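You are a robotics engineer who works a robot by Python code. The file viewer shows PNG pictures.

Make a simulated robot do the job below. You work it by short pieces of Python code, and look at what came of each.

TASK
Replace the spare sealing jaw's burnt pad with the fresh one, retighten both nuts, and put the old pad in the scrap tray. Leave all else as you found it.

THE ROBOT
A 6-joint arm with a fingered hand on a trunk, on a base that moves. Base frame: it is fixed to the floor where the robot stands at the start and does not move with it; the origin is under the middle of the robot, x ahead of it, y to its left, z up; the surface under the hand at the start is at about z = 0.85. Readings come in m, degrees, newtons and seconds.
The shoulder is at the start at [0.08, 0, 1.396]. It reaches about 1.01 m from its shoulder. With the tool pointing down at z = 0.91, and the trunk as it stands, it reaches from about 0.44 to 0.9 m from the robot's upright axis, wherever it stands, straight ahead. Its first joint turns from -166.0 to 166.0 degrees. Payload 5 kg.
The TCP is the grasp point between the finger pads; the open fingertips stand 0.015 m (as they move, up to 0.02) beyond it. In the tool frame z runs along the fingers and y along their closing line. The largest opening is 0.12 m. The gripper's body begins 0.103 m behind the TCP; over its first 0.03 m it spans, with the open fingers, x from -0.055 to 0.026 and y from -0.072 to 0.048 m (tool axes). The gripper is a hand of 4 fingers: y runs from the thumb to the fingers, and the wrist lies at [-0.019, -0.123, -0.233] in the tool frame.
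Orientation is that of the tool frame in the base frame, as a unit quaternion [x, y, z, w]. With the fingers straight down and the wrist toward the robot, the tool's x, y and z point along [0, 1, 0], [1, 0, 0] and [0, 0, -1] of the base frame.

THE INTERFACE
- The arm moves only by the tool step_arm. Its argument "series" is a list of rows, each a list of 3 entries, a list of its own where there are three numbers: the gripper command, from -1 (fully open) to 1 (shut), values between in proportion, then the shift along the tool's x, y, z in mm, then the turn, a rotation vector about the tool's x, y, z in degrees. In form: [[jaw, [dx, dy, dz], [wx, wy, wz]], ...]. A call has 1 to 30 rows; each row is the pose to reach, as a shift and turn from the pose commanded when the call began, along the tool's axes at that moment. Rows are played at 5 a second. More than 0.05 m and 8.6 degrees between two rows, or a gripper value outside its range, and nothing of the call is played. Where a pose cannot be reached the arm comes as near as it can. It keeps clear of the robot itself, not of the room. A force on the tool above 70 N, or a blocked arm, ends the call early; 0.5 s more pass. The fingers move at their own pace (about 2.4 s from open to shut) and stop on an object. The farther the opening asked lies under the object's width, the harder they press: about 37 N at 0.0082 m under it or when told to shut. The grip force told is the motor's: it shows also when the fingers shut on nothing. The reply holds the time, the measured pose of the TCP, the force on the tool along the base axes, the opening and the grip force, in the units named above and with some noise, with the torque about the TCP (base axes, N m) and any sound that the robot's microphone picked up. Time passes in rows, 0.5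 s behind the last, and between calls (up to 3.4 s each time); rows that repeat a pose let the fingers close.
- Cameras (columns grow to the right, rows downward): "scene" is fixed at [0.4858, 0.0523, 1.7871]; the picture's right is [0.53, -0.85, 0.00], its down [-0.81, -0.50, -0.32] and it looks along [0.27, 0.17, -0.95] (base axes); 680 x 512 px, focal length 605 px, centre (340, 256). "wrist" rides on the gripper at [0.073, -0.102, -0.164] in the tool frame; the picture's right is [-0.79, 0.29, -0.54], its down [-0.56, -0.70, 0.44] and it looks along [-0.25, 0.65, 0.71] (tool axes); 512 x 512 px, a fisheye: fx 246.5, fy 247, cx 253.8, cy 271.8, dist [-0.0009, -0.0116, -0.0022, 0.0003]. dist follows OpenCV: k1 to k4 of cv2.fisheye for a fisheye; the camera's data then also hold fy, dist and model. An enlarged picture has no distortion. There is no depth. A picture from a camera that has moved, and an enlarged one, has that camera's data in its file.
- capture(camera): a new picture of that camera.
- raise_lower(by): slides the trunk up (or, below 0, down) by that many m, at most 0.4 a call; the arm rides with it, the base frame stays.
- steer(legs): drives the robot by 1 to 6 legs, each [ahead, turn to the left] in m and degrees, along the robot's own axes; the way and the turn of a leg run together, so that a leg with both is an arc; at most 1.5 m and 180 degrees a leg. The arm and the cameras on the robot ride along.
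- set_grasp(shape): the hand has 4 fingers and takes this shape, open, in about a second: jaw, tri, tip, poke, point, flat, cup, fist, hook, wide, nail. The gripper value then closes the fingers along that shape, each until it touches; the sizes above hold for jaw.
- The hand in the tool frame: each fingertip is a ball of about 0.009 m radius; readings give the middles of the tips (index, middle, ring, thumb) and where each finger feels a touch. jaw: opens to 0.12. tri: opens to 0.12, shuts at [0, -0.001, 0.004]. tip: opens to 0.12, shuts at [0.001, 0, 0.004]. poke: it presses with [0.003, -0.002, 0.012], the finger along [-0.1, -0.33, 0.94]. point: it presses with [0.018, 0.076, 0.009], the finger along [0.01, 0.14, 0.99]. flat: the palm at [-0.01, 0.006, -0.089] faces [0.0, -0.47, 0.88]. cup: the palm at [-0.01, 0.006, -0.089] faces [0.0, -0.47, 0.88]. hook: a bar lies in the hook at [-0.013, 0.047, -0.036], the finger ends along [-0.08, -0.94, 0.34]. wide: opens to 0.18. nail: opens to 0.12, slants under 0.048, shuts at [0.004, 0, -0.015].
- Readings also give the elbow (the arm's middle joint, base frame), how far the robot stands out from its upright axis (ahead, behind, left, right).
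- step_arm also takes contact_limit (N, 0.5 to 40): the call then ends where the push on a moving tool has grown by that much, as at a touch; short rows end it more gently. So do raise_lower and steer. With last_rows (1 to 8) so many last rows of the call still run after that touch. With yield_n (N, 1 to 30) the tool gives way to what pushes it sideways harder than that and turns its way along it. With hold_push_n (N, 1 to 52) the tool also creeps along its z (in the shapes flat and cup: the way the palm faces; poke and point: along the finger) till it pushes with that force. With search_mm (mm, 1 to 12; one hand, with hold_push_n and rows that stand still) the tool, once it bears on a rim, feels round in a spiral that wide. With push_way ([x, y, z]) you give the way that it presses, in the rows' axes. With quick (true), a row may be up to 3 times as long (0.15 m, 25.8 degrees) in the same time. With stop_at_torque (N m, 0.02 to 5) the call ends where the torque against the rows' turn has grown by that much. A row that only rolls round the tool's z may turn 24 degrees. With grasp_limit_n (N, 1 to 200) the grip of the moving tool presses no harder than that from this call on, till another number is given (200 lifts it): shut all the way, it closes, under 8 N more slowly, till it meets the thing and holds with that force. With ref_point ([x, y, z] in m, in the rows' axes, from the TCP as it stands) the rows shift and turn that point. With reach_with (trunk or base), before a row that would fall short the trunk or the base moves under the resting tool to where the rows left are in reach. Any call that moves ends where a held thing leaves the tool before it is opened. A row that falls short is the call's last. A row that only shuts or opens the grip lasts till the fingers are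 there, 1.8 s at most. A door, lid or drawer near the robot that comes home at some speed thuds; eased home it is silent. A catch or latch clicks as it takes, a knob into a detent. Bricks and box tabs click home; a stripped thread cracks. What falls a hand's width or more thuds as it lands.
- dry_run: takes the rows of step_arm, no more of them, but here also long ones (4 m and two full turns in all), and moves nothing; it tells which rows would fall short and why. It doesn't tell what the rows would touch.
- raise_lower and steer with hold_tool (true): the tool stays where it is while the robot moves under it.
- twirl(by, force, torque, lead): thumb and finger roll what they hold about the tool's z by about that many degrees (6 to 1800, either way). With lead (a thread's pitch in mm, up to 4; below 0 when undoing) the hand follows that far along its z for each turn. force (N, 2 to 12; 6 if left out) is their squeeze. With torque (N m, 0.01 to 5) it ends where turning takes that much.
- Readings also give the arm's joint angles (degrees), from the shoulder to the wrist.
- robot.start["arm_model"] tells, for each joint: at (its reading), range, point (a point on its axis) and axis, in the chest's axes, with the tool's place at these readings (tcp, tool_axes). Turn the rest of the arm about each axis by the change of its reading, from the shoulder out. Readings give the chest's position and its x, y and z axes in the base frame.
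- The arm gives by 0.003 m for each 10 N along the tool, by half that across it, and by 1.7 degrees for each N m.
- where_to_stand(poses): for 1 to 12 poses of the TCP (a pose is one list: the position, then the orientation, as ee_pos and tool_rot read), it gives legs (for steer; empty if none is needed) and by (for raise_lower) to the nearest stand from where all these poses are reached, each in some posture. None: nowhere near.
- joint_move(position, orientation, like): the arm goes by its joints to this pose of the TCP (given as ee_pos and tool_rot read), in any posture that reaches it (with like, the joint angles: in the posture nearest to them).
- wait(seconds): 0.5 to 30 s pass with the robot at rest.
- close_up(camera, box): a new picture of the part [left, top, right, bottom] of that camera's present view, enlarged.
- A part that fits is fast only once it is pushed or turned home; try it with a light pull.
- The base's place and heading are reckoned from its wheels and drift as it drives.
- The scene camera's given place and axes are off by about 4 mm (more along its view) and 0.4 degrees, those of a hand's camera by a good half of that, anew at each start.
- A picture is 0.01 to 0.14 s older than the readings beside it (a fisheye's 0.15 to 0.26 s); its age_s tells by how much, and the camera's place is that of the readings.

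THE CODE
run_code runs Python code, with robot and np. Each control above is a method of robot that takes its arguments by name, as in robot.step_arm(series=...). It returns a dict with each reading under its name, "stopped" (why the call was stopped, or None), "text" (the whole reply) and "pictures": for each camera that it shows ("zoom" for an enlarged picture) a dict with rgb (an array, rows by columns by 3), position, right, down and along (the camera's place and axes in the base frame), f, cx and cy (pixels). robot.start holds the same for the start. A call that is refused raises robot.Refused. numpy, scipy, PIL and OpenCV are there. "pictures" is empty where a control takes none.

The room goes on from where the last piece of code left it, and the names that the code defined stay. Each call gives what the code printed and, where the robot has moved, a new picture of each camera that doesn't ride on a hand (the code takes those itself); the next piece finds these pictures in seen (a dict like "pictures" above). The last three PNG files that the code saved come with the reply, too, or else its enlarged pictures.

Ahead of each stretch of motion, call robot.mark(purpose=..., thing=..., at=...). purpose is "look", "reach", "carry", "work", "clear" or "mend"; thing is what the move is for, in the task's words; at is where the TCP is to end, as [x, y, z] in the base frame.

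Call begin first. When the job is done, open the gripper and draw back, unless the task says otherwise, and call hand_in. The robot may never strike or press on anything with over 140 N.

Request:
begin()

```text
The code runs in /workdir/runs/start0.
clock: 0.0
ee_pos: [0.6079, 0.3784, 1.0295]
tool_rot: [0.707, 0.707, 0.0, 0.001]
wrist_force: [-0.6, -0.6, -0.4]
torque: [-0.01, 0.0, -0.01]
width: 0.1196
finger_force: 0.2
shape: jaw
fingertips: [[0.0088, 0.0684, 0.0039], [-0.014, 0.0694, 0.0055], [-0.0361, 0.0692, 0.0008], [0.0004, -0.0681, 0.0017]]
joint angles: [-41.6, 32.9, 0.0, 96.8, -23.9, -99.4, 31.2]
elbow: [0.2709, 0.1673, 1.0757]
trunk travel left (down, up): [-0.675, 0.165]
robot x, y, heading: [-0.0001, 0.0015, -0.0]
stands out: [0.699, 0.296, 0.469, 0.338]
chest position: [-0.0001, 0.0006, 1.3961]
chest axes: [[1.0, 0.0, -0.0001], [0.0, 1.0, -0.0001], [0.0001, 0.0001, 1.0]]
at 0 s; pictures: scene
```

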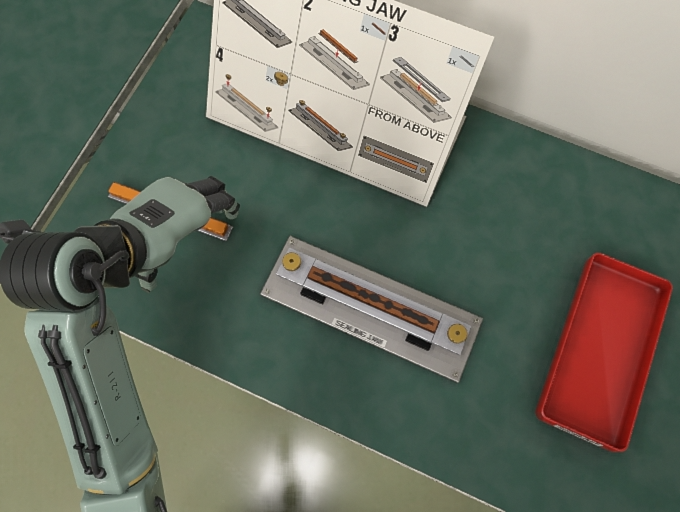

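```python
from PIL import Image
print(robot.start.keys())
print(robot.start['arm_model'])
for k,v in robot.start['pictures'].items(): print(k,{a:b for a,b in v.items() if a!='rgb'})
def save(p,name): Image.fromarray(p['rgb']).save(name)
r=robot.close_up(camera='scene',box=[200,0,500,215]); z1=r['pictures']['zoom']; save(z1,'card.png')
print({a:b for a,b in z1.items() if a!='rgb'}, z1['rgb'].shape)
r=robot.close_up(camera='scene',box=[250,215,500,400]); z2=r['pictures']['zoom']; save(z2,'jaw.png')
r=robot.capture(camera='wrist'); w0=r['pictures']['wrist']; save(w0,'w.png')
print({a:b for a,b in w0.items() if a!='rgb'})
```

```text
dict_keys(['stopped', 'text', 'clock', 'ee_pos', 'tool_rot', 'wrist_force', 'torque', 'width', 'finger_force', 'shape', 'fingertips', 'joint angles', 'elbow', 'trunk travel left (down, up)', 'robot x, y, heading', 'stands out', 'chest position', 'chest axes', 'pictures', 'arm_model'])
{'at': [-41.55, 32.88, 0.0, 96.8, -23.85, -99.41, 31.16], 'range': [[-164.0, 164.0], [-66.0, 124.0], [0.0, 0.0], [2.0, 147.0], [-164.0, 164.0], [-115.0, 115.0], [-172.0, 172.0]], 'point': [[0.0799, -0.0002, 0.1051], [0.0799, -0.0002, 0.0001], [0.1295, 0.0438, -0.1025], [0.2697, 0.168, -0.3208], [0.3508, 0.2399, -0.2811], [0.4839, 0.3579, -0.1334], [0.526, 0.3579, -0.1894]], 'axis': [[0.0001, 0.0001, -1.0], [0.6633, -0.7484, 0.0], [0.0, 0.0, 0.0], [0.6633, -0.7484, 0.0], [0.5758, 0.5103, 0.6387], [0.4134, -0.8558, 0.3111], [0.6017, 0.0003, -0.7987]], 'slides': [False, False, False, False, False, False, False], 'tcp': [0.6068, 0.3774, -0.3664], 'tool_axes': [[-0.0001, 1.0, 0.0003], [1.0, 0.0001, -0.0001], [-0.0001, 0.0003, -1.0]]}
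scene {'position': array([0.4858, 0.0523, 1.7871]), 'right': array([ 0.5251, -0.851 ,  0.    ]), 'down': array([-0.8068, -0.4978, -0.3183]), 'along': array([ 0.2709,  0.1671, -0.948 ]), 'f': 604.9, 'cx': 340.0, 'cy': 256.0, 'age_s': 0.121}
wrist {'position': array([0.5054, 0.4507, 1.1939]), 'right': array([ 0.288 , -0.7897,  0.5417]), 'down': array([-0.7019, -0.5588, -0.4417]), 'along': array([ 0.6515, -0.253 , -0.7152]), 'f': 246.5, 'cx': 253.8, 'cy': 271.8, 'fy': 247.0, 'dist': array([-0.0009, -0.0116, -0.0022,  0.0003]), 'model': 'fisheye', 'age_s': 0.222}
{'position': array([0.4858, 0.0523, 1.7871]), 'right': array([ 0.5251, -0.851 ,  0.    ]), 'down': array([-0.8068, -0.4978, -0.3183]), 'along': array([ 0.2709,  0.1671, -0.948 ]), 'f': 1371.1, 'cx': 317.3, 'cy': 580.3, 'age_s': 0.121} (512, 680, 3)
{'position': array([0.5054, 0.4507, 1.1939]), 'right': array([ 0.288 , -0.7897,  0.5417]), 'down': array([-0.7019, -0.5588, -0.4417]), 'along': array([ 0.6515, -0.253 , -0.7152]), 'f': 246.5, 'cx': 253.8, 'cy': 271.8, 'fy': 247.0, 'dist': array([-0.0009, -0.0116, -0.0022,  0.0003]), 'model': 'fisheye', 'age_s': 0.222}
at 0 s; pictures: card.png, jaw.png, w.png
```

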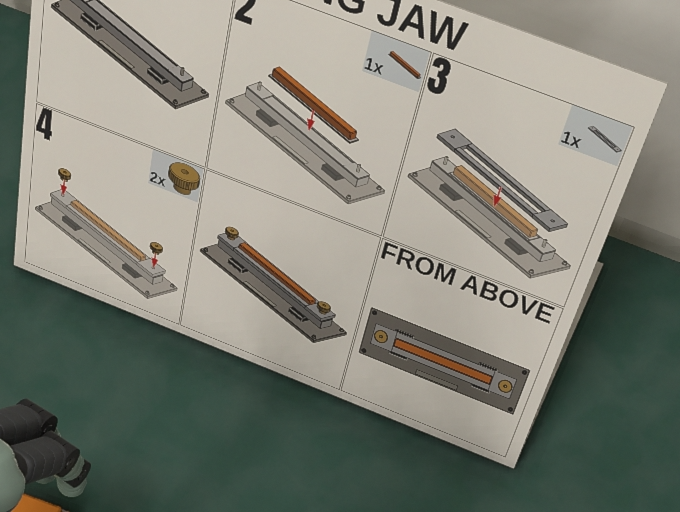

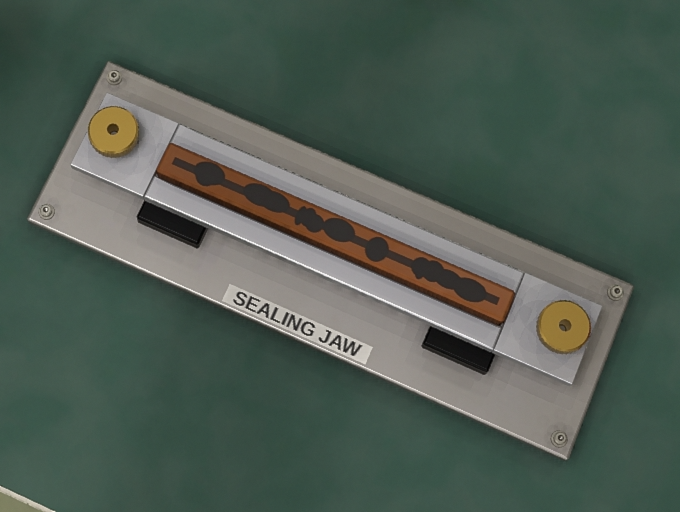

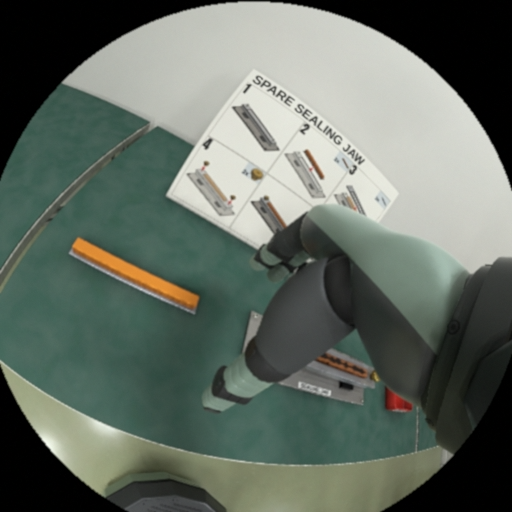

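```python
def zoom(cam,box,name):
    r=robot.close_up(camera=cam,box=box); z=r['pictures']['zoom']; save(z,name); return z
a=zoom('scene',[205,0,315,82],'a.png')
a=zoom('scene',[285,15,395,97],'b.png')
a=zoom('scene',[365,45,475,127],'c.png')
```

```text
at 0 s; pictures: a.png, b.png, c.png
```

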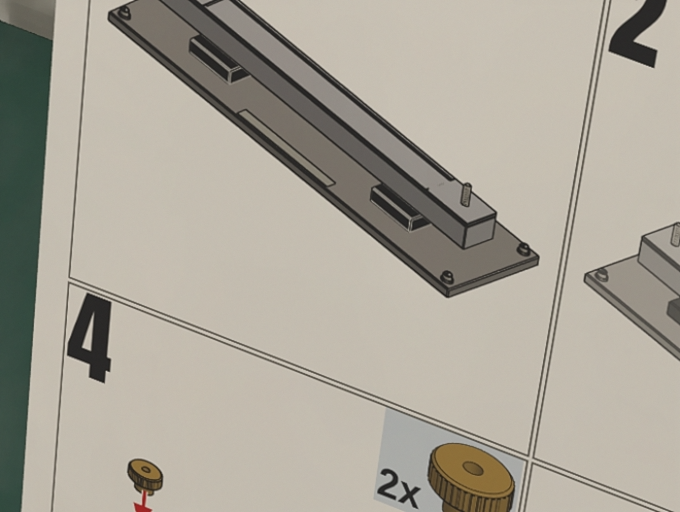

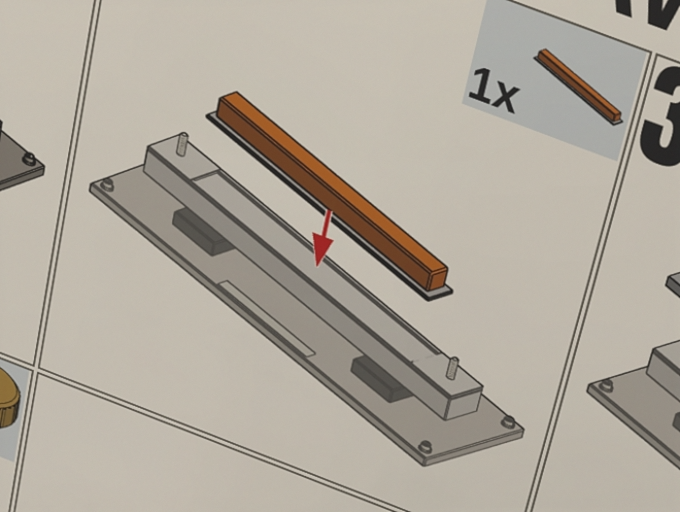

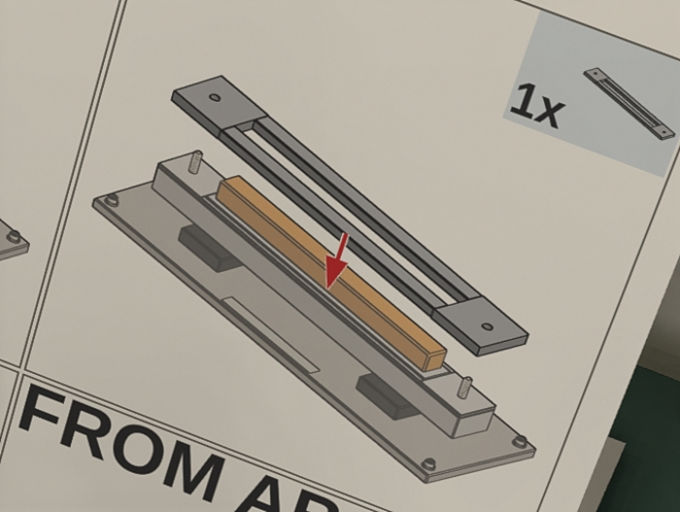

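```python
a=zoom('scene',[205,58,315,140],'a.png')
a=zoom('scene',[270,85,380,167],'b.png')
a=zoom('scene',[345,115,455,197],'c.png')
```

```text
at 0 s; pictures: a.png, b.png, c.png
```

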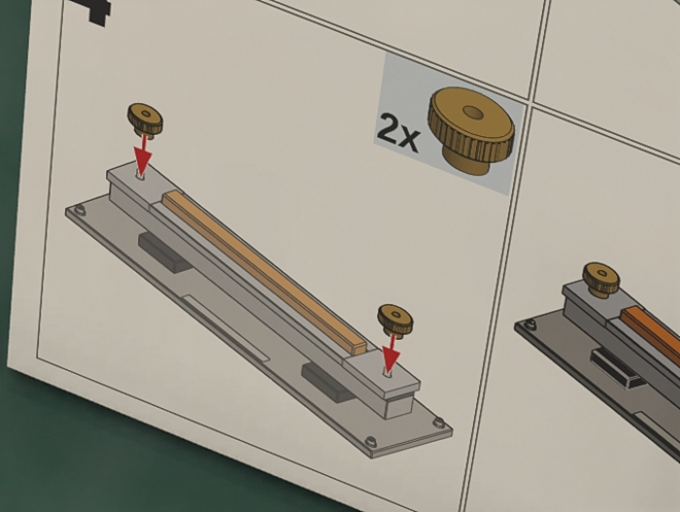

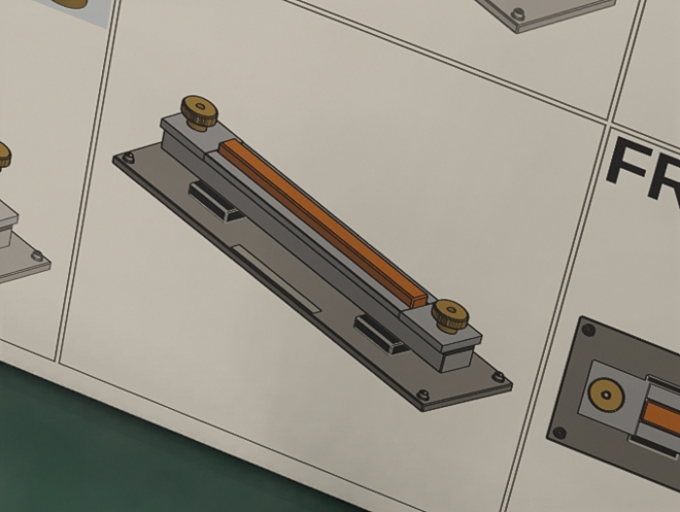

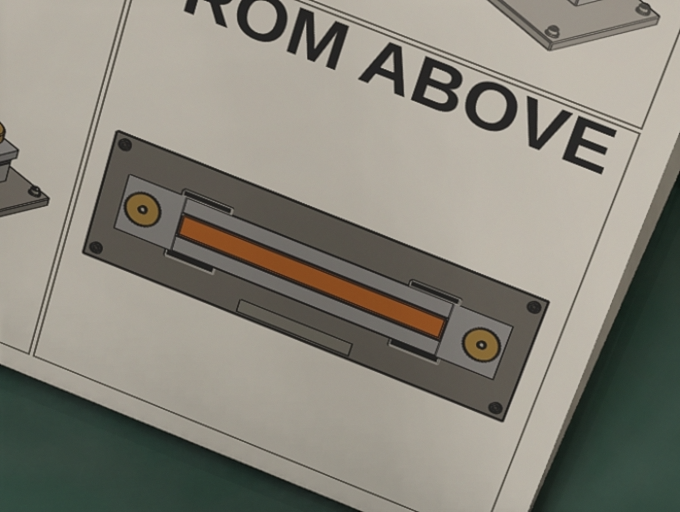

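```python
zL=zoom('scene',[250,228,360,310],'a.png')
zR=zoom('scene',[385,300,495,382],'b.png')
zP=zoom('wrist',[55,200,215,360],'c.png')
```

```text
at 0 s; pictures: a.png, b.png, c.png
```

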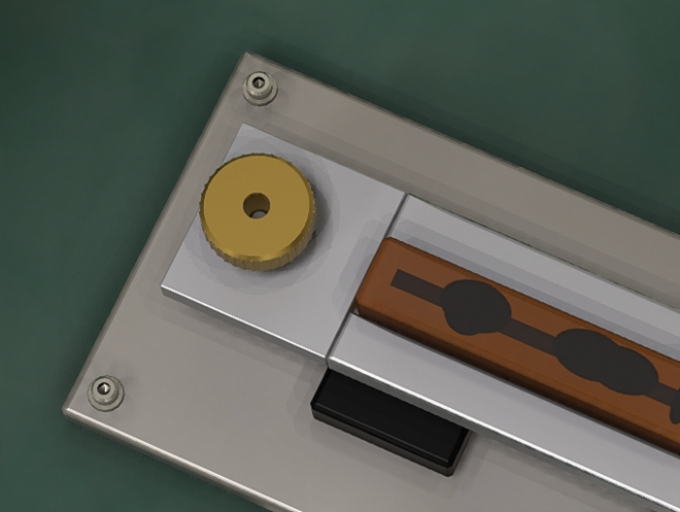

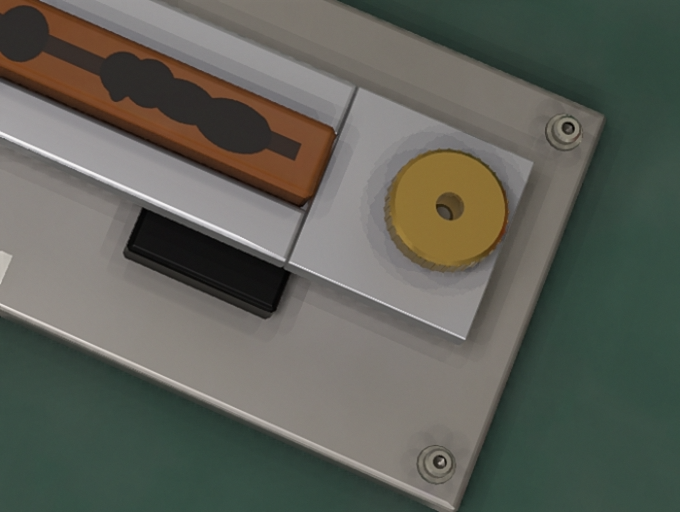

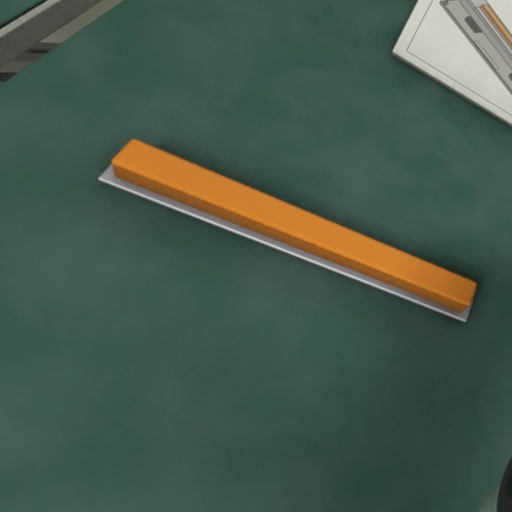

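```python
zW1=zoom('wrist',[310,335,400,425],'a.png')
zW2=zoom('wrist',[225,295,315,385],'b.png')
zS=zoom('scene',[95,160,245,272],'c.png')
for z in (zW1,zW2,zS,zP,zL,zR): print({a:b for a,b in z.items() if a!='rgb'})
```

```text
{'position': array([0.5054, 0.4507, 1.1939]), 'right': array([ 0.288 , -0.7897,  0.5417]), 'down': array([-0.7019, -0.5588, -0.4417]), 'along': array([ 0.6515, -0.253 , -0.7152]), 'f': 880.2, 'cx': -205.7, 'cy': -234.7, 'age_s': 0.222}
{'position': array([0.5054, 0.4507, 1.1939]), 'right': array([ 0.288 , -0.7897,  0.5417]), 'down': array([-0.7019, -0.5588, -0.4417]), 'along': array([ 0.6515, -0.253 , -0.7152]), 'f': 1245.1, 'cx': 164.0, 'cy': -117.7, 'age_s': 0.222}
{'position': array([0.4858, 0.0523, 1.7871]), 'right': array([ 0.5251, -0.851 ,  0.    ]), 'down': array([-0.8068, -0.4978, -0.3183]), 'along': array([ 0.2709,  0.1671, -0.948 ]), 'f': 2742.2, 'cx': 1110.7, 'cy': 437.3, 'age_s': 0.121}
{'position': array([0.5054, 0.4507, 1.1939]), 'right': array([ 0.288 , -0.7897,  0.5417]), 'down': array([-0.7019, -0.5588, -0.4417]), 'along': array([ 0.6515, -0.253 , -0.7152]), 'f': 527.9, 'cx': 595.6, 'cy': 228.8, 'age_s': 0.222}
{'position': array([0.4858, 0.0523, 1.7871]), 'right': array([ 0.5251, -0.851 ,  0.    ]), 'down': array([-0.8068, -0.4978, -0.3183]), 'along': array([ 0.2709,  0.1671, -0.948 ]), 'f': 3739.4, 'cx': 556.4, 'cy': 175.6, 'age_s': 0.121}
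{'position': array([0.4858, 0.0523, 1.7871]), 'right': array([ 0.5251, -0.851 ,  0.    ]), 'down': array([-0.8068, -0.4978, -0.3183]), 'along': array([ 0.2709,  0.1671, -0.948 ]), 'f': 3739.4, 'cx': -278.2, 'cy': -269.5, 'age_s': 0.121}
at 0 s; pictures: a.png, b.png, c.png
```

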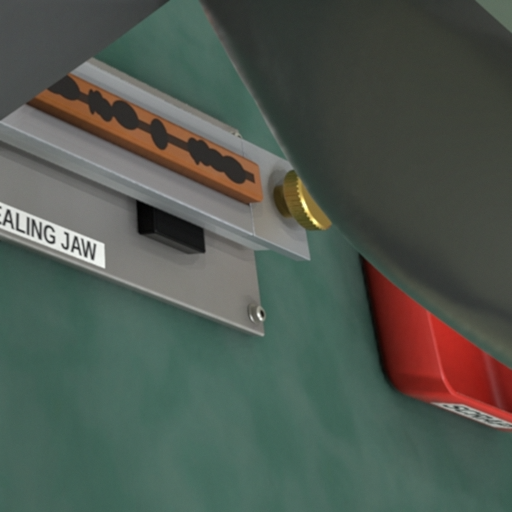

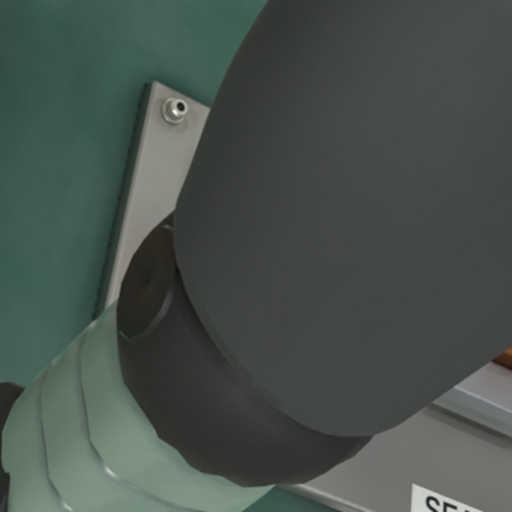

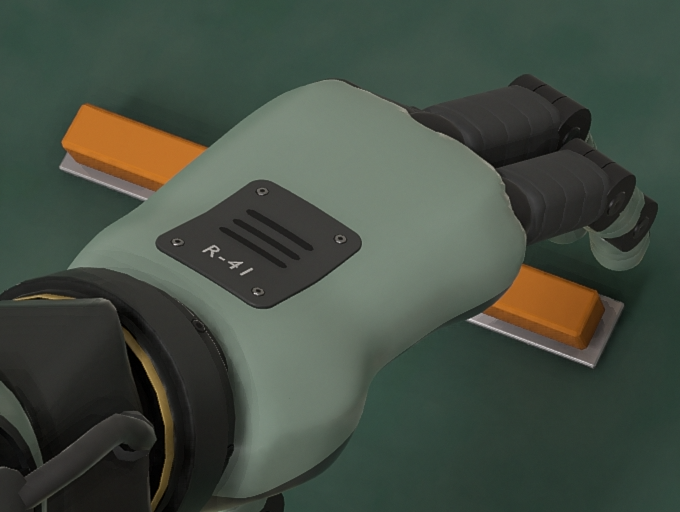

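```python
import cv2
from scipy.spatial.transform import Rotation as Rot
np.set_printoptions(precision=4,suppress=True)
def ray(p,u,v):
    if p.get('model')=='fisheye':
        K=np.array([[p['f'],0,p['cx']],[0,p['fy'],p['cy']],[0,0,1.]])
        x,y=cv2.fisheye.undistortPoints(np.array([[[u,v]]],float),K,np.array(p['dist'],float))[0,0]
    else:
        x=(u-p['cx'])/p['f']; y=(v-p['cy'])/p['f']
    d=x*np.array(p['right'])+y*np.array(p['down'])+np.array(p['along'])
    return np.array(p['position'],float),d/np.linalg.norm(d)
def atz(p,u,v,z):
    o,d=ray(p,u,v); return o+d*(z-o[2])/d[2]
def tri(*obs):
    A=np.zeros((3,3));b=np.zeros(3);rs=[]
    for p,u,v in obs:
        o,d=ray(p,u,v);M=np.eye(3)-np.outer(d,d);A+=M;b+=M@o;rs.append((o,M))
    X=np.linalg.solve(A,b)
    return X,[round(float(np.linalg.norm(M@(X-o)))*1000,1) for o,M in rs]
def proj(p,X):
    d=np.array(X)-p['position']; x,y,z=d@p['right'],d@p['down'],d@p['along']
    if p.get('model')=='fisheye':
        r=np.hypot(x,y);th=np.arctan2(r,z);k=p['dist'];td=th*(1+k[0]*th**2+k[1]*th**4+k[2]*th**6+k[3]*th**8)
        return np.array([p['cx']+p['f']*td*x/r,p['cy']+p['fy']*td*y/r])
    return np.array([p['cx']+p['f']*x/z,p['cy']+p['f']*y/z])
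print('plate near right',tri((zR,455,511),(zW1,263,335)))
print('screw near right',tri((zR,440,462),(zW1,261,314)))
print('frame near right',tri((zR,465,339),(zW1,310,257)))
print('frame seam near right',tri((zR,287,263),(zW1,256,236)))
print('pad near right top',tri((zR,306,197),(zW1,259,195)))
print('burn line right',tri((zR,297,152),(zW1,254,178)))
print('plate far left',tri((zL,247,52),(zW2,156,82)))
print('screw far left',tri((zL,258,82),(zW2,180,107)))
print('fresh backing near left',tri((zS,59,167),(zP,99,179)))
print('fresh backing near right',tri((zS,595,366),(zP,466,320)))
print('fresh top far left',tri((zS,84,104),(zP,133,140)))
print('fresh top near left',tri((zS,63,145),(zP,112,161)))
print('fresh top far right',tri((zS,598,291),(zP,476,284)))
```

```text
plate near right (array([ 0.6738, -0.0433,  0.8539]), [1.1, 1.1])
screw near right (array([ 0.6809, -0.034 ,  0.8598]), [1.3, 1.3])
frame near right (array([ 0.7025, -0.0217,  0.8977]), [0.3, 0.3])
frame seam near right (array([0.6955, 0.0231, 0.8986]), [0.9, 0.9])
pad near right top (array([0.7118, 0.0275, 0.9044]), [0.5, 0.5])
burn line right (array([0.7184, 0.0343, 0.9068]), [0.7, 0.7])
plate far left (array([0.7384, 0.305 , 0.8526]), [0.8, 0.8])
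screw far left (array([0.7311, 0.2962, 0.8588]), [0.9, 0.9])
fresh backing near left (array([0.6402, 0.6144, 0.8372]), [0.1, 0.1])
fresh backing near right (array([0.6786, 0.3924, 0.8464]), [0.5, 0.5])
fresh top far left (array([0.6626, 0.6127, 0.8545]), [0.2, 0.2])
fresh top near left (array([0.6456, 0.6096, 0.854 ]), [0.7, 0.7])
fresh top far right (array([0.6989, 0.4017, 0.8627]), [1.4, 1.4])
at 0 s; pictures: none, as the robot has not moved
```

```python
S0=robot.start['pictures']['scene']
for zt in (0.898,):
    c=[atz(zL,243,123,zt),atz(zL,162,287,zt),atz(zR,465,339,zt),atz(zR,533,162,zt)]
    print(np.array(c)); print([np.linalg.norm(c[i]-c[(i+1)%4]) for i in range(4)])
    print('centre',np.mean(c,0))
    d=(c[0]+c[1]-c[2]-c[3]); print('dir',d/np.linalg.norm(d),np.degrees(np.arctan2(d[1],d[0])))
    s=[atz(zL,407,193,zt),atz(zL,329,358,zt),atz(zR,287,263,zt),atz(zR,357,87,zt)]
    print('seams',np.array(s),[np.linalg.norm(s[i]-s[(i+1)%4]) for i in range(4)])
c=[atz(zL,247,52,.854),atz(zL,63,410,.854),atz(zR,455,511,.854),atz(zR,605,116,.854)]
print('plate',np.array(c),[np.linalg.norm(c[i]-c[(i+1)%4]) for i in range(4)],np.mean(c,0))
for zt in (0.91,0.915,0.92,0.925):
    a=atz(zL,256,205,zt);b=atz(zR,451,206,zt);print(zt,a,b,(a+b)/2,np.linalg.norm(a-b), np.linalg.norm(atz(zL,201,205,zt)-atz(zL,314,205,zt)), np.linalg.norm(atz(zL,243,205,zt)-atz(zL,269,205,zt)))
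c=[atz(zL,388,237,.906),atz(zL,356,303,.906),atz(zR,306,197,.906),atz(zR,334,129,.906)]
print('pad',np.array(c),[np.linalg.norm(c[i]-c[(i+1)%4]) for i in range(4)],np.mean(c,0))
zT=zoom('scene',[480,240,680,470],'c.png')
zn=zoom('wrist',[360,362,392,394],'a.png')
```

```text
[[ 0.7103  0.2836  0.898 ]
 [ 0.6636  0.277   0.898 ]
 [ 0.7028 -0.0215  0.898 ]
 [ 0.7492 -0.0154  0.898 ]]
[np.float64(0.04714612818028234), np.float64(0.3011437061948369), np.float64(0.04682985132049337), np.float64(0.30146090911055257)]
centre [0.7065 0.1309 0.898 ]
dir [-0.1295  0.9916 -0.    ] 97.4411178562334
seams [[0.7163 0.2384 0.898 ]
 [0.67   0.2318 0.898 ]
 [0.6965 0.0233 0.898 ]
 [0.7431 0.0297 0.898 ]] [np.float64(0.04678521078585184), np.float64(0.21022822364545424), np.float64(0.047101145159310104), np.float64(0.21050205924332105)]
plate [[ 0.7387  0.3051  0.854 ]
 [ 0.6314  0.2915  0.854 ]
 [ 0.6748 -0.0431  0.854 ]
 [ 0.7824 -0.0288  0.854 ]] [np.float64(0.10818008165794622), np.float64(0.33739717166114036), np.float64(0.10853892941474524), np.float64(0.3366903269870395)] [0.7068 0.1312 0.854 ]
0.91 [0.691 0.266 0.91 ] [ 0.726  -0.0028  0.91  ] [0.7085 0.1316 0.91  ] 0.27108434696256756 0.02788414708111476 0.006415821452291858
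0.915 [0.6898 0.2648 0.915 ] [ 0.7246 -0.0025  0.915 ] [0.7072 0.1311 0.915 ] 0.26953900237835493 0.027725190593364674 0.006379247393163553
0.92 [0.6887 0.2635 0.92  ] [ 0.7233 -0.0022  0.92  ] [0.706  0.1307 0.92  ] 0.2679936577941424 0.027566234105614595 0.006342673334035285
0.925 [0.6875 0.2623 0.925 ] [ 0.7219 -0.0019  0.925 ] [0.7047 0.1302 0.925 ] 0.26644831320992984 0.027407277617864625 0.006306099274906911
pad [[0.7021 0.2346 0.906 ]
 [0.6836 0.2322 0.906 ]
 [0.7109 0.0274 0.906 ]
 [0.7289 0.0296 0.906 ]] [np.float64(0.018643550000315354), np.float64(0.20661338602327434), np.float64(0.018160745688272136), np.float64(0.2067433369503881)] [0.7064 0.1309 0.906 ]
at 0 s; pictures: c.png, a.png
```

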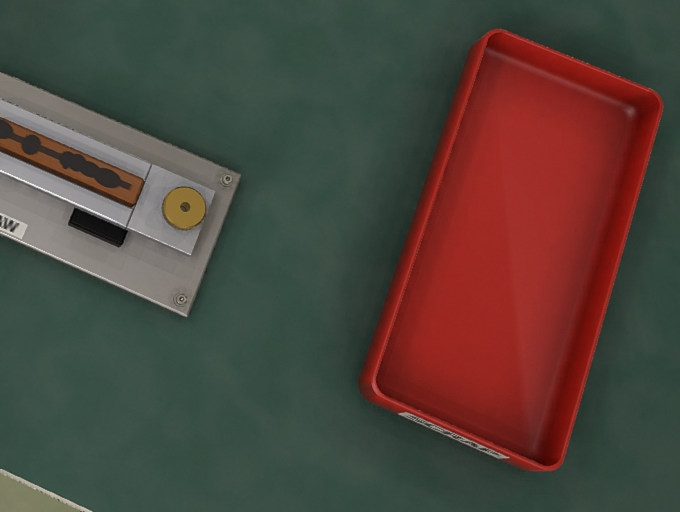

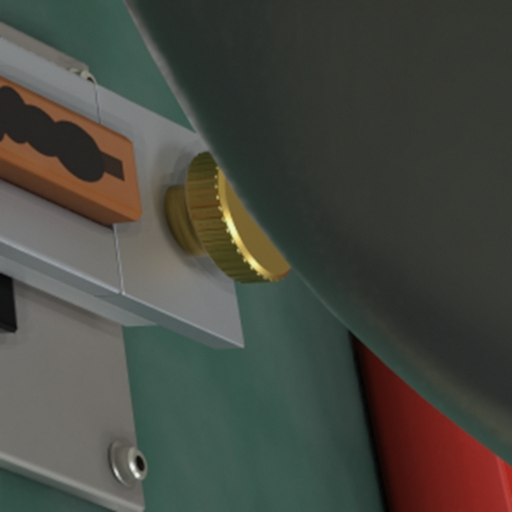

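```python
zt=0.848
print('edge',atz(S0,120,333,zt),atz(S0,500,510,zt))
print('card',atz(S0,207,117,zt),atz(S0,427,206,zt))
print('strip',atz(S0,40,222,zt),atz(S0,185,5,zt))
for zz in (0.885,0.895): print('tray rim',[atz(zT,u,v,zz) for u,v in [(490,27),(665,95),(558,473),(362,395)]])
print('tray floor',[atz(zT,u,v,0.85) for u,v in [(487,52),(632,112),(535,450),(385,390)]])
print('fresh', atz(zS,59,167,.85),atz(zS,595,366,.85),atz(zS,624,303,.85))
a=zoom('scene',[540,410,620,470],'a.png')
def Rdown(yaw):  # yaw = heading of the tool's y axis
    c,s=np.cos(np.radians(yaw)),np.sin(np.radians(yaw))
    return np.array([[-s,c,0],[c,s,0],[0,0,-1.]]).T
def quat(R): return Rot.from_matrix(R).as_quat().tolist()
YAW=7.44
for nm,P,y in [('nutL',[.689,.264,.917],YAW),('nutR',[.724,-.002,.917],YAW),('fresh',[.675,.50,.86],10),('park',[.58,.115,.86],YAW),('tray',[.84,-.22,.88],-70),('tray2',[.84,-.22,.88],110)]:
    r=robot.where_to_stand(poses=[P+quat(Rdown(y))]); print(nm,r['text'])
```

```text
edge [0.4642 0.4449 0.848 ] [ 0.5475 -0.1795  0.848 ]
card [0.8517 0.5553 0.848 ] [0.9067 0.1398 0.848 ]
strip [0.5422 0.6754 0.848 ] [1.028  0.7334 0.848 ]
tray rim [array([ 0.9599, -0.127 ,  0.885 ]), array([ 0.9777, -0.2512,  0.885 ]), array([ 0.7058, -0.2873,  0.885 ]), array([ 0.6838, -0.16  ,  0.885 ])]
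tray rim [array([ 0.9546, -0.125 ,  0.895 ]), array([ 0.9723, -0.2479,  0.895 ]), array([ 0.7034, -0.2836,  0.895 ]), array([ 0.6816, -0.1577,  0.895 ])]
tray floor [array([ 0.9593, -0.14  ,  0.85  ]), array([ 0.9723, -0.2476,  0.85  ]), array([ 0.7198, -0.2817,  0.85  ]), array([ 0.7026, -0.18  ,  0.85  ])]
fresh [0.6382 0.607  0.85  ] [0.6784 0.3914 0.85  ] [0.7041 0.3965 0.85  ]
nutL legs: []
by: 0.0
nutR legs: []
by: 0.0
fresh legs: [[0.0, 45.0], [0.1061, 0.0], [0.0, -45.0]]
by: -0.1
park legs: []
by: 0.0
tray legs: [[0.15, 0.0]]
by: -0.1
tray2 legs: [[0.0, -51.3], [0.4802, 0.0], [0.0, 51.3]]
by: 0.0
at 0 s; pictures: scene, a.png
```

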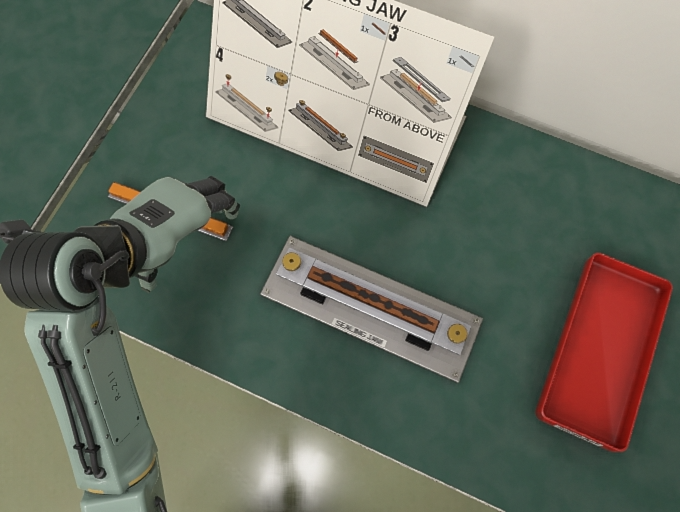

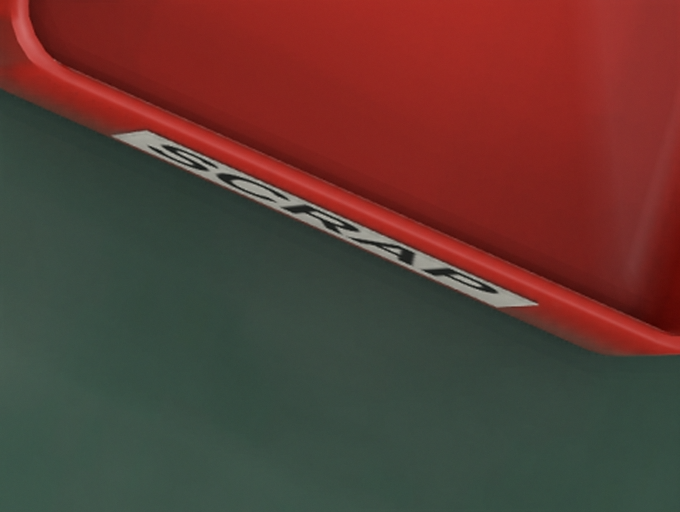

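```python
from scipy.optimize import least_squares
AM=robot.start['arm_model']
def fk(q,chest):
    p=np.array(AM['tcp'],float);R=np.array(AM['tool_axes'],float).T
    pts=[np.array(x,float) for x in AM['point']]
    for i in range(6,-1,-1):
        ax=np.array(AM['axis'][i],float)
        if np.linalg.norm(ax)<.5: continue
        M=Rot.from_rotvec(ax/np.linalg.norm(ax)*np.radians(q[i]-AM['at'][i])).as_matrix()
        p=pts[i]+M@(p-pts[i]);R=M@R
        for j in range(i+1,7): pts[j]=pts[i]+M@(pts[j]-pts[i])
    return p+chest,R,[x+chest for x in pts]
idx=[0,1,3,4,5,6]
lo=np.array([AM['range'][i][0] for i in idx]);hi=np.array([AM['range'][i][1] for i in idx])
def ik(P,R,chest,q0=None):
    q0=np.array(AM['at'] if q0 is None else q0,float)
    def f(x):
        q=q0.copy();q[idx]=x;p,Rr,_=fk(q,chest)
        return np.r_[(p-P)*1000,np.degrees(Rot.from_matrix(Rr@R.T).as_rotvec())*5]
    s=least_squares(f,np.clip(q0[idx],lo+.1,hi-.1),bounds=(lo,hi))
    q=q0.copy();q[idx]=s.x
    return q,np.linalg.norm(s.fun)
tests=[('nutL',[.689,.264,.917],YAW),('nutR',[.724,-.002,.917],YAW),('fresh',[.671,.502,.86],10.5),('park',[.58,.115,.86],YAW),('parkB',[.82,.13,.86],YAW),('tray',[.835,-.21,.865],-82),('tray',[.835,-.21,.865],-70),('tray',[.835,-.21,.865],-62),('tray2',[.835,-.21,.865],98)]
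for ch in ([0,0,1.396],[0,0,1.296],[0,0,1.2],[0.1,0,1.296],[0.15,0,1.296],[0.15,0,1.396]):
    print(ch)
    for nm,P,y in tests:
        q,e=ik(np.array(P),Rdown(y),np.array(ch));print('  ',nm,y,np.round(q,0),round(e,1),'elbow',fk(q,np.array(ch))[2][3].round(2))
r=robot.where_to_stand(poses=[P+quat(Rdown(y)) for nm,P,y in tests[:4]+[tests[5]]]);print(r['text'])
```

```text
[0, 0, 1.396]
   nutL 7.44 [-25.  26.   0.  88. -11. -78.  16.] 0.0 elbow [0.27 0.09 1.05]
   nutR 7.44 [  4.  24.   0.  91.   7. -79. -11.] 0.0 elbow [ 0.28 -0.01  1.04]
   fresh 10.5 [-44.  47.   0.  41. -23. -58.  41.] 0.0 elbow [0.31 0.22 1.14]
   park 7.44 [-12.   3.   0. 110.  -3. -77.   4.] 0.0 elbow [0.14 0.01 0.99]
   parkB 7.44 [ -9.  39.   0.  56.  -1. -58.   1.] 0.0 elbow [0.36 0.04 1.1 ]
   tray -82 [  8.  62.   0.  12. -39. -65.  88.] 25.5 elbow [ 0.45 -0.05  1.24]
   tray -70 [  8.  61.   0.  12. -38. -59.  77.] 9.4 elbow [ 0.45 -0.06  1.23]
   tray -62 [  9.  60.   0.  15. -35. -56.  68.] 0.0 elbow [ 0.45 -0.06  1.22]
   tray2 98 [  22.   65.    0.   12.   31.  -81. -125.] 115.7 elbow [ 0.44 -0.15  1.26]
[0, 0, 1.296]
   nutL 7.44 [-25.  32.   0.  96. -11. -92.  14.] 0.0 elbow [0.31 0.11 0.97]
   nutR 7.44 [  4.  30.   0.  99.   7. -93.  -9.] 0.0 elbow [ 0.32 -0.02  0.96]
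   fresh 10.5 [-44.  47.   0.  58. -20. -74.  34.] 0.0 elbow [0.31 0.22 1.04]
   park 7.44 [-12.  10.   0. 121.  -3. -94.   3.] 0.0 elbow [0.18 0.02 0.9 ]
   parkB 7.44 [ -9.  41.   0.  69.  -1. -73.   1.] 0.0 elbow [0.37 0.04 1.01]
   tray -82 [  7.  69.   0.  13. -37. -74.  83.] 0.0 elbow [ 0.47 -0.05  1.18]
   tray -70 [  8.  56.   0.  40. -33. -78.  63.] 0.0 elbow [ 0.44 -0.05  1.1 ]
   tray -62 [  9.  53.   0.  47. -29. -77.  54.] 0.0 elbow [ 0.42 -0.06  1.08]
   tray2 98 [  23.   71.    0.   12.   31.  -90. -121.] 94.6 elbow [ 0.45 -0.15  1.2 ]
[0, 0, 1.2]
   nutL 7.44 [ -25.   40.    0.  100.  -11. -104.   12.] 0.0 elbow [0.34 0.12 0.91]
   nutR 7.44 [   4.   39.    0.  103.    7. -105.   -7.] 0.0 elbow [ 0.36 -0.02  0.91]
   fresh 10.5 [-44.  51.   0.  66. -20. -85.  30.] 0.0 elbow [0.32 0.24 0.97]
   park 7.44 [ -12.   19.    0.  128.   -3. -110.    3.] 0.0 elbow [0.25 0.04 0.83]
   parkB 7.44 [ -9.  46.   0.  76.  -1. -85.   1.] 0.0 elbow [0.4  0.05 0.94]
   tray -82 [  7.  65.   0.  38. -36. -91.  70.] 0.0 elbow [ 0.46 -0.05  1.06]
   tray -70 [  8.  59.   0.  50. -32. -90.  56.] 0.0 elbow [ 0.44 -0.05  1.02]
   tray -62 [  9.  56.   0.  56. -29. -88.  48.] 0.0 elbow [ 0.44 -0.06  1.01]
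   tray2 98 [  23.   78.    0.   12.   32.  -97. -118.] 82.6 elbow [ 0.45 -0.16  1.15]
[0.1, 0, 1.296]
   nutL 7.44 [ -30.   22.    0.  114.  -14. -101.   16.] 0.0 elbow [0.34 0.09 0.93]
   nutR 7.44 [   5.   19.    0.  119.    8. -101.   -8.] 0.0 elbow [ 0.35 -0.01  0.92]
   fresh 10.5 [-51.  35.   0.  79. -23. -85.  36.] 0.0 elbow [0.35 0.21 0.99]
   park 7.44 [-16.  -3.   0. 136.  -5. -97.   6.] 0.0 elbow [0.2  0.   0.89]
   parkB 7.44 [-10.  27.   0.  94.  -2. -84.   2.] 0.0 elbow [0.39 0.04 0.95]
   tray -82 [  8.  41.   0.  70. -36. -97.  65.] 0.0 elbow [ 0.47 -0.04  1.01]
   tray -70 [ 10.  37.   0.  77. -32. -93.  53.] 0.0 elbow [ 0.45 -0.05  1.  ]
   tray -62 [ 11.  35.   0.  80. -28. -90.  45.] 0.0 elbow [ 0.44 -0.05  0.99]
   tray2 98 [  25.   70.    0.   12.   31.  -99. -123.] 29.3 elbow [ 0.54 -0.17  1.19]
[0.15, 0, 1.296]
   nutL 7.44 [ -34.   17.    0.  122.  -16. -104.   18.] 0.0 elbow [0.36 0.09 0.92]
   nutR 7.44 [   6.   14.    0.  128.    8. -105.   -8.] 0.0 elbow [ 0.36 -0.01  0.91]
   fresh 10.5 [-55.  31.   0.  87. -25. -90.  38.] 0.0 elbow [0.37 0.2  0.97]
   park 7.44 [-19. -10.   0. 143.  -7. -97.   9.] 0.0 elbow [ 0.2  -0.01  0.89]
   parkB 7.44 [-11.  21.   0. 104.  -2. -88.   3.] 0.0 elbow [0.41 0.04 0.93]
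   tray -82 [   9.   33.    0.   84.  -36. -102.   60.] 0.0 elbow [ 0.48 -0.04  0.98]
   tray -70 [ 11.  30.   0.  89. -32. -97.  49.] 0.0 elbow [ 0.47 -0.04  0.96]
   tray -62 [ 12.  29.   0.  92. -28. -94.  42.] 0.0 elbow [ 0.45 -0.05  0.96]
   tray2 98 [  27.   64.    0.   23.   31. -108. -121.] 0.0 elbow [ 0.57 -0.18  1.15]
[0.15, 0, 1.396]
   nutL 7.44 [-34.   9.   0. 113. -16. -89.  22.] 0.0 elbow [0.31 0.06 1.  ]
   nutR 7.44 [  6.   5.   0. 119.   8. -87. -11.] 0.0 elbow [ 0.3  -0.01  0.99]
   fresh 10.5 [-55.  28.   0.  75. -26. -76.  45.] 0.0 elbow [0.36 0.18 1.05]
   park 7.44 [-19. -17.   0. 130.  -7. -77.  11.] 0.0 elbow [ 0.15 -0.03  1.  ]
   parkB 7.44 [-11.  16.   0.  94.  -3. -73.   4.] 0.0 elbow [0.37 0.03 1.01]
   tray -82 [  9.  30.   0.  73. -35. -90.  69.] 0.0 elbow [ 0.46 -0.04  1.06]
   tray -70 [ 11.  26.   0.  78. -31. -85.  57.] 0.0 elbow [ 0.44 -0.04  1.05]
   tray -62 [ 12.  25.   0.  81. -28. -81.  48.] 0.0 elbow [ 0.43 -0.04  1.04]
   tray2 98 [  27.   62.    0.   12.   30.  -94. -128.] 21.3 elbow [ 0.57 -0.17  1.24]
legs: [[0.15, 0.0]]
by: -0.1
at 0 s; pictures: scene
```

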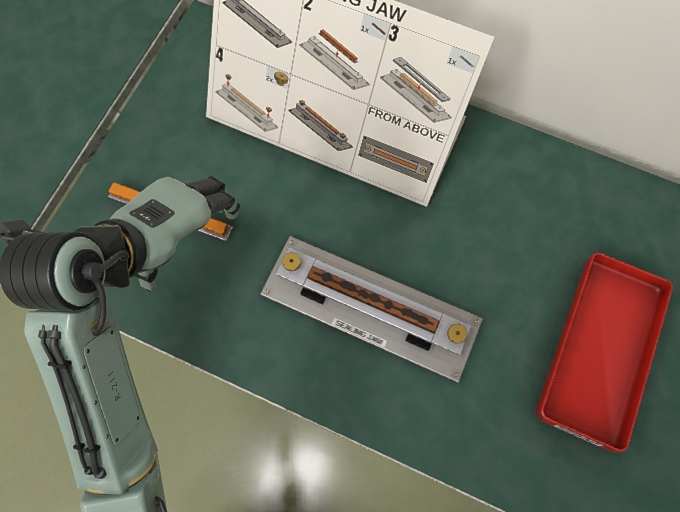

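```python
from scipy.spatial.transform import Slerp
ST={'P':np.array(robot.start['ee_pos']),'R':Rot.from_quat(robot.start['tool_rot']).as_matrix(),'g':-1.0,'r':robot.start}
def G(w): return float(np.clip(1-w/0.06,-1,1))
def show(r,keys=('stopped','clock','ee_pos','tool_rot','wrist_force','torque','width','finger_force')):
    print(' | '.join(f"{k}: {r.get(k)}" for k in keys))
def sync(r):
    ST['P']=np.array(r['ee_pos']);ST['R']=Rot.from_quat(r['tool_rot']).as_matrix();ST['r']=r
def rows_for(wps,step=0.035,ang=7.0,P0=None,R0=None,g0=None):
    # wps: list of (P,R,g[,step]); straight pieces
    P0=ST['P'] if P0 is None else P0;R0=ST['R'] if R0 is None else R0
    Pp,Rp,gp=P0,R0,(ST['g'] if g0 is None else g0);rows=[]
    for w in wps:
        P=np.array(w[0],float);R=w[1];g=w[2];st=w[3] if len(w)>3 else step
        rv=Rot.from_matrix(Rp.T@R).as_rotvec()
        n=max(1,int(np.ceil(np.linalg.norm(P-Pp)/st-1e-6)),int(np.ceil(np.degrees(np.linalg.norm(rv))/ang)))
        for i in range(1,n+1):
            t=i/n;Pi=Pp+(P-Pp)*t;Ri=Rp@Rot.from_rotvec(rv*t).as_matrix()
            rows.append([float(g),(R0.T@(Pi-P0)*1000).round(2).tolist(),np.degrees(Rot.from_matrix(R0.T@Ri).as_rotvec()).round(3).tolist()])
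        Pp,Rp,gp=P,R,g
    return rows
def go(wps,hold=0,step=0.035,ang=7.0,verbose=True,**kw):
    rows=rows_for(wps,step,ang); rows+= [rows[-1]]*hold
    r=robot.step_arm(series=rows,**kw)
    ST['g']=wps[-1][2];ST['r']=r
    if r['stopped'] or any(k in kw for k in('hold_push_n','yield_n','search_mm')): sync(r)
    else: ST['P']=np.array(wps[-1][0],float);ST['R']=wps[-1][1]
    if verbose: show(r)
    return r
LOG=[]
def wpic(name=None):
    r=robot.capture(camera='wrist');p=r['pictures']['wrist'];p['ee']=r.get('ee_pos');p['rot']=r.get('tool_rot');LOG.append(p)
    if name: save(p,name)
    return p
def zat(cam,X,half,name,p=None):
    p=p or (LOG[-1] if cam=='wrist' else S0)
    u,v=proj(p,X); hv=half if cam=='wrist' else half*512/680
    return zoom(cam,[int(round(u-half)),int(round(v-hv)),int(round(u+half)),int(round(v+hv))],name)
RJ=Rdown(YAW)
NL=np.array([.6892,.2640,.918]);NR=np.array([.7238,-.0023,.918])
robot.mark(purpose='reach',thing='left nut',at=[.689,.264,.917])
r=robot.set_grasp(shape='tip');print(r['text'])
r=go([([NL[0],NL[1],1.045],RJ,G(0.056))])
print(r['text'])
w1=wpic('w.png')
z1a=zat('wrist',NL,45,'a.png')
```

```text
clock: 0.9
ee_pos: [0.6078, 0.3784, 1.0296]
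tool_rot: [0.707, 0.707, 0.0, 0.001]
wrist_force: [0.1, -1.1, -0.3]
torque: [-0.01, -0.02, -0.02]
width: 0.1159
finger_force: 0.1
shape: tip
fingertips: [[-0.0001, 0.0639, 0.0053], [-0.012, -0.0044, -0.0493], [-0.0328, -0.008, -0.0623], [0.0001, -0.0707, 0.0024]]
joint angles: [-41.6, 32.9, 0.0, 96.8, -23.9, -99.4, 31.2]
elbow: [0.2709, 0.1673, 1.0757]
trunk travel left (down, up): [-0.675, 0.165]
robot x, y, heading: [-0.0001, 0.0015, -0.0]
stands out: [0.683, 0.296, 0.469, 0.338]
chest position: [-0.0002, 0.0006, 1.3961]
chest axes: [[1.0, 0.0, 0.0], [0.0, 1.0, -0.0001], [0.0, 0.0001, 1.0]]
stopped: None | clock: 2.5 | ee_pos: [0.6874, 0.2626, 1.0456] | tool_rot: [0.66, 0.751, -0.002, -0.001] | wrist_force: [-0.3, -0.4, 0.6] | torque: [-0.02, -0.02, -0.01] | width: 0.0562 | finger_force: 0.0
clock: 2.5
ee_pos: [0.6874, 0.2626, 1.0456]
tool_rot: [0.66, 0.751, -0.002, -0.001]
wrist_force: [-0.3, -0.4, 0.6]
torque: [-0.02, -0.02, -0.01]
width: 0.0562
finger_force: 0.0
shape: tip
fingertips: [[-0.0002, 0.0369, 0.005], [-0.0123, -0.0033, -0.0551], [-0.0329, -0.008, -0.0661], [0.0008, -0.0395, 0.003]]
joint angles: [-24.9, 34.1, 0.0, 97.8, -10.5, -96.4, 13.0]
elbow: [0.3173, 0.1103, 1.0806]
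joints allow a turn about the tool's z of: [60.0, -130.0]
trunk travel left (down, up): [-0.675, 0.165]
robot x, y, heading: [-0.0001, 0.0015, -0.0]
stands out: [0.75, 0.296, 0.338, 0.338]
chest position: [-0.0005, 0.001, 1.3961]
chest axes: [[1.0, 0.0, 0.0002], [0.0, 1.0, -0.0005], [-0.0002, 0.0005, 1.0]]
at 3 s; pictures: scene, w.png, a.png
```

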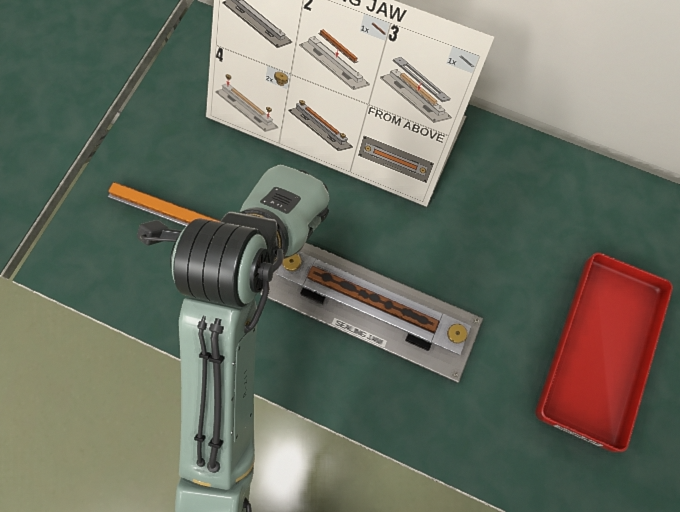

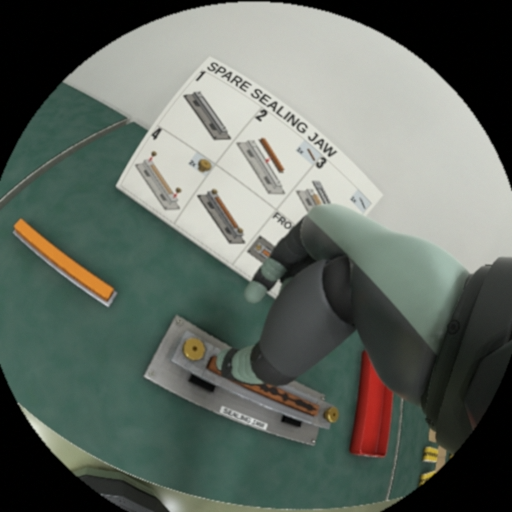

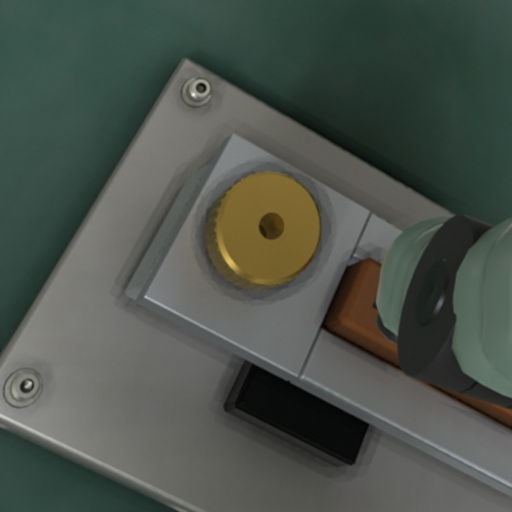

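```python
z1b=zat('wrist',[.71,0,.89],32,'a.png')
z1c=zoom('wrist',[5,205,125,325],'b.png')
z1d=zoom('wrist',[205,265,315,375],'c.png')
print(w1['ee'],w1['rot'],w1['position'])
print('nutL',tri((zL,256,205),(z1a,271,226)), atz(z1a,271,226,.918))
print('frame far left',tri((zL,243,123),(z1a,234,134)))
print('frame near left',tri((zL,162,287),(z1a,144,297)))
print('screw far left',tri((zL,258,82),(z1a,200,87)),tri((zW2,180,107),(z1a,200,87)))
print('screw near left',tri((zL,104,388),(z1a,28,385)))
print('seam',tri((zL,407,193),(z1a,372,212)),tri((zL,329,358),(z1a,300,377)))
```

```text
None None [0.5774 0.3227 1.2106]
nutL (array([0.6897, 0.265 , 0.913 ]), [0.6, 0.6]) [0.6873 0.2659 0.918 ]
frame far left (array([0.7112, 0.2847, 0.8931]), [0.3, 0.3])
frame near left (array([0.664 , 0.2784, 0.8921]), [0.8, 0.8])
screw far left (array([0.7328, 0.2977, 0.8545]), [0.2, 0.2]) (array([0.7284, 0.2978, 0.8625]), [0.7, 0.7])
screw near left (array([0.6402, 0.2849, 0.8575]), [1.1, 1.1])
seam (array([0.7167, 0.2388, 0.8956]), [0.3, 0.3]) (array([0.6699, 0.2323, 0.8946]), [0.8, 0.8])
at 3 s; pictures: a.png, b.png, c.png
```

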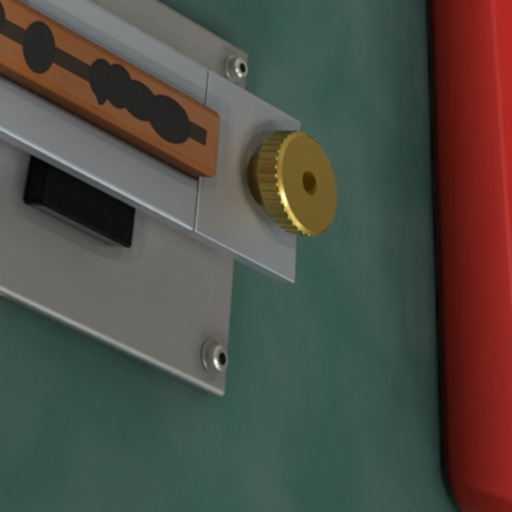

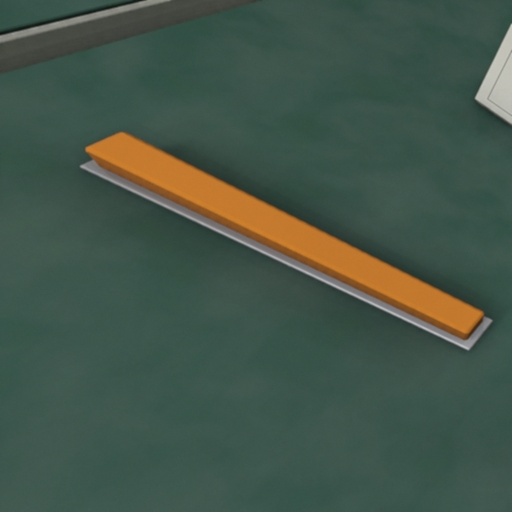

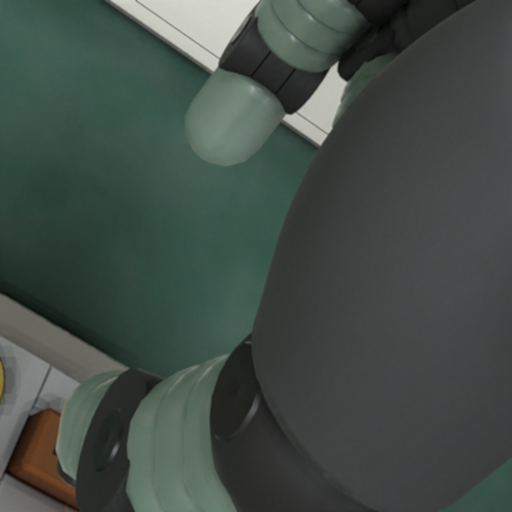

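```python
r1=ST['r']
robot.mark(purpose='reach',thing='left nut',at=[.688,.264,.965])
r=robot.raise_lower(by=-0.08);show(r);r2=r;ST['P']=ST['P']+[0,0,-0.08];ST['r']=r
w2=wpic()
z2a=zat('wrist',NL,55,'a.png')
z2b=zat('wrist',[.71,0,.89],32,'b.png')
z2c=zat('wrist',[.67,.50,.86],75,'c.png')
print(w2['position'],r['fingertips'],r['chest position'])
```

```text
stopped: None | clock: 4.1 | ee_pos: [0.6869, 0.2621, 0.9666] | tool_rot: [0.661, 0.75, -0.002, 0.0] | wrist_force: [0.8, -0.2, 0.3] | torque: [0.0, -0.01, 0.01] | width: 0.0557 | finger_force: 0.1
Traceback (most recent call last):
  File "code12", line 8, in <module>
    z2c=zat('wrist',[.67,.50,.86],75,'c.png')
  File "code10", line 38, in zat
    return zoom(cam,[int(round(u-half)),int(round(v-hv)),int(round(u+half)),int(round(v+hv))],name)
  File "code2", line 3, in zoom
    r=robot.close_up(camera=cam,box=box); z=r['pictures']['zoom']; save(z,name); return z
Refused: -20 is not a number from 0 to 512
at 4 s; pictures: scene, a.png, b.png
```

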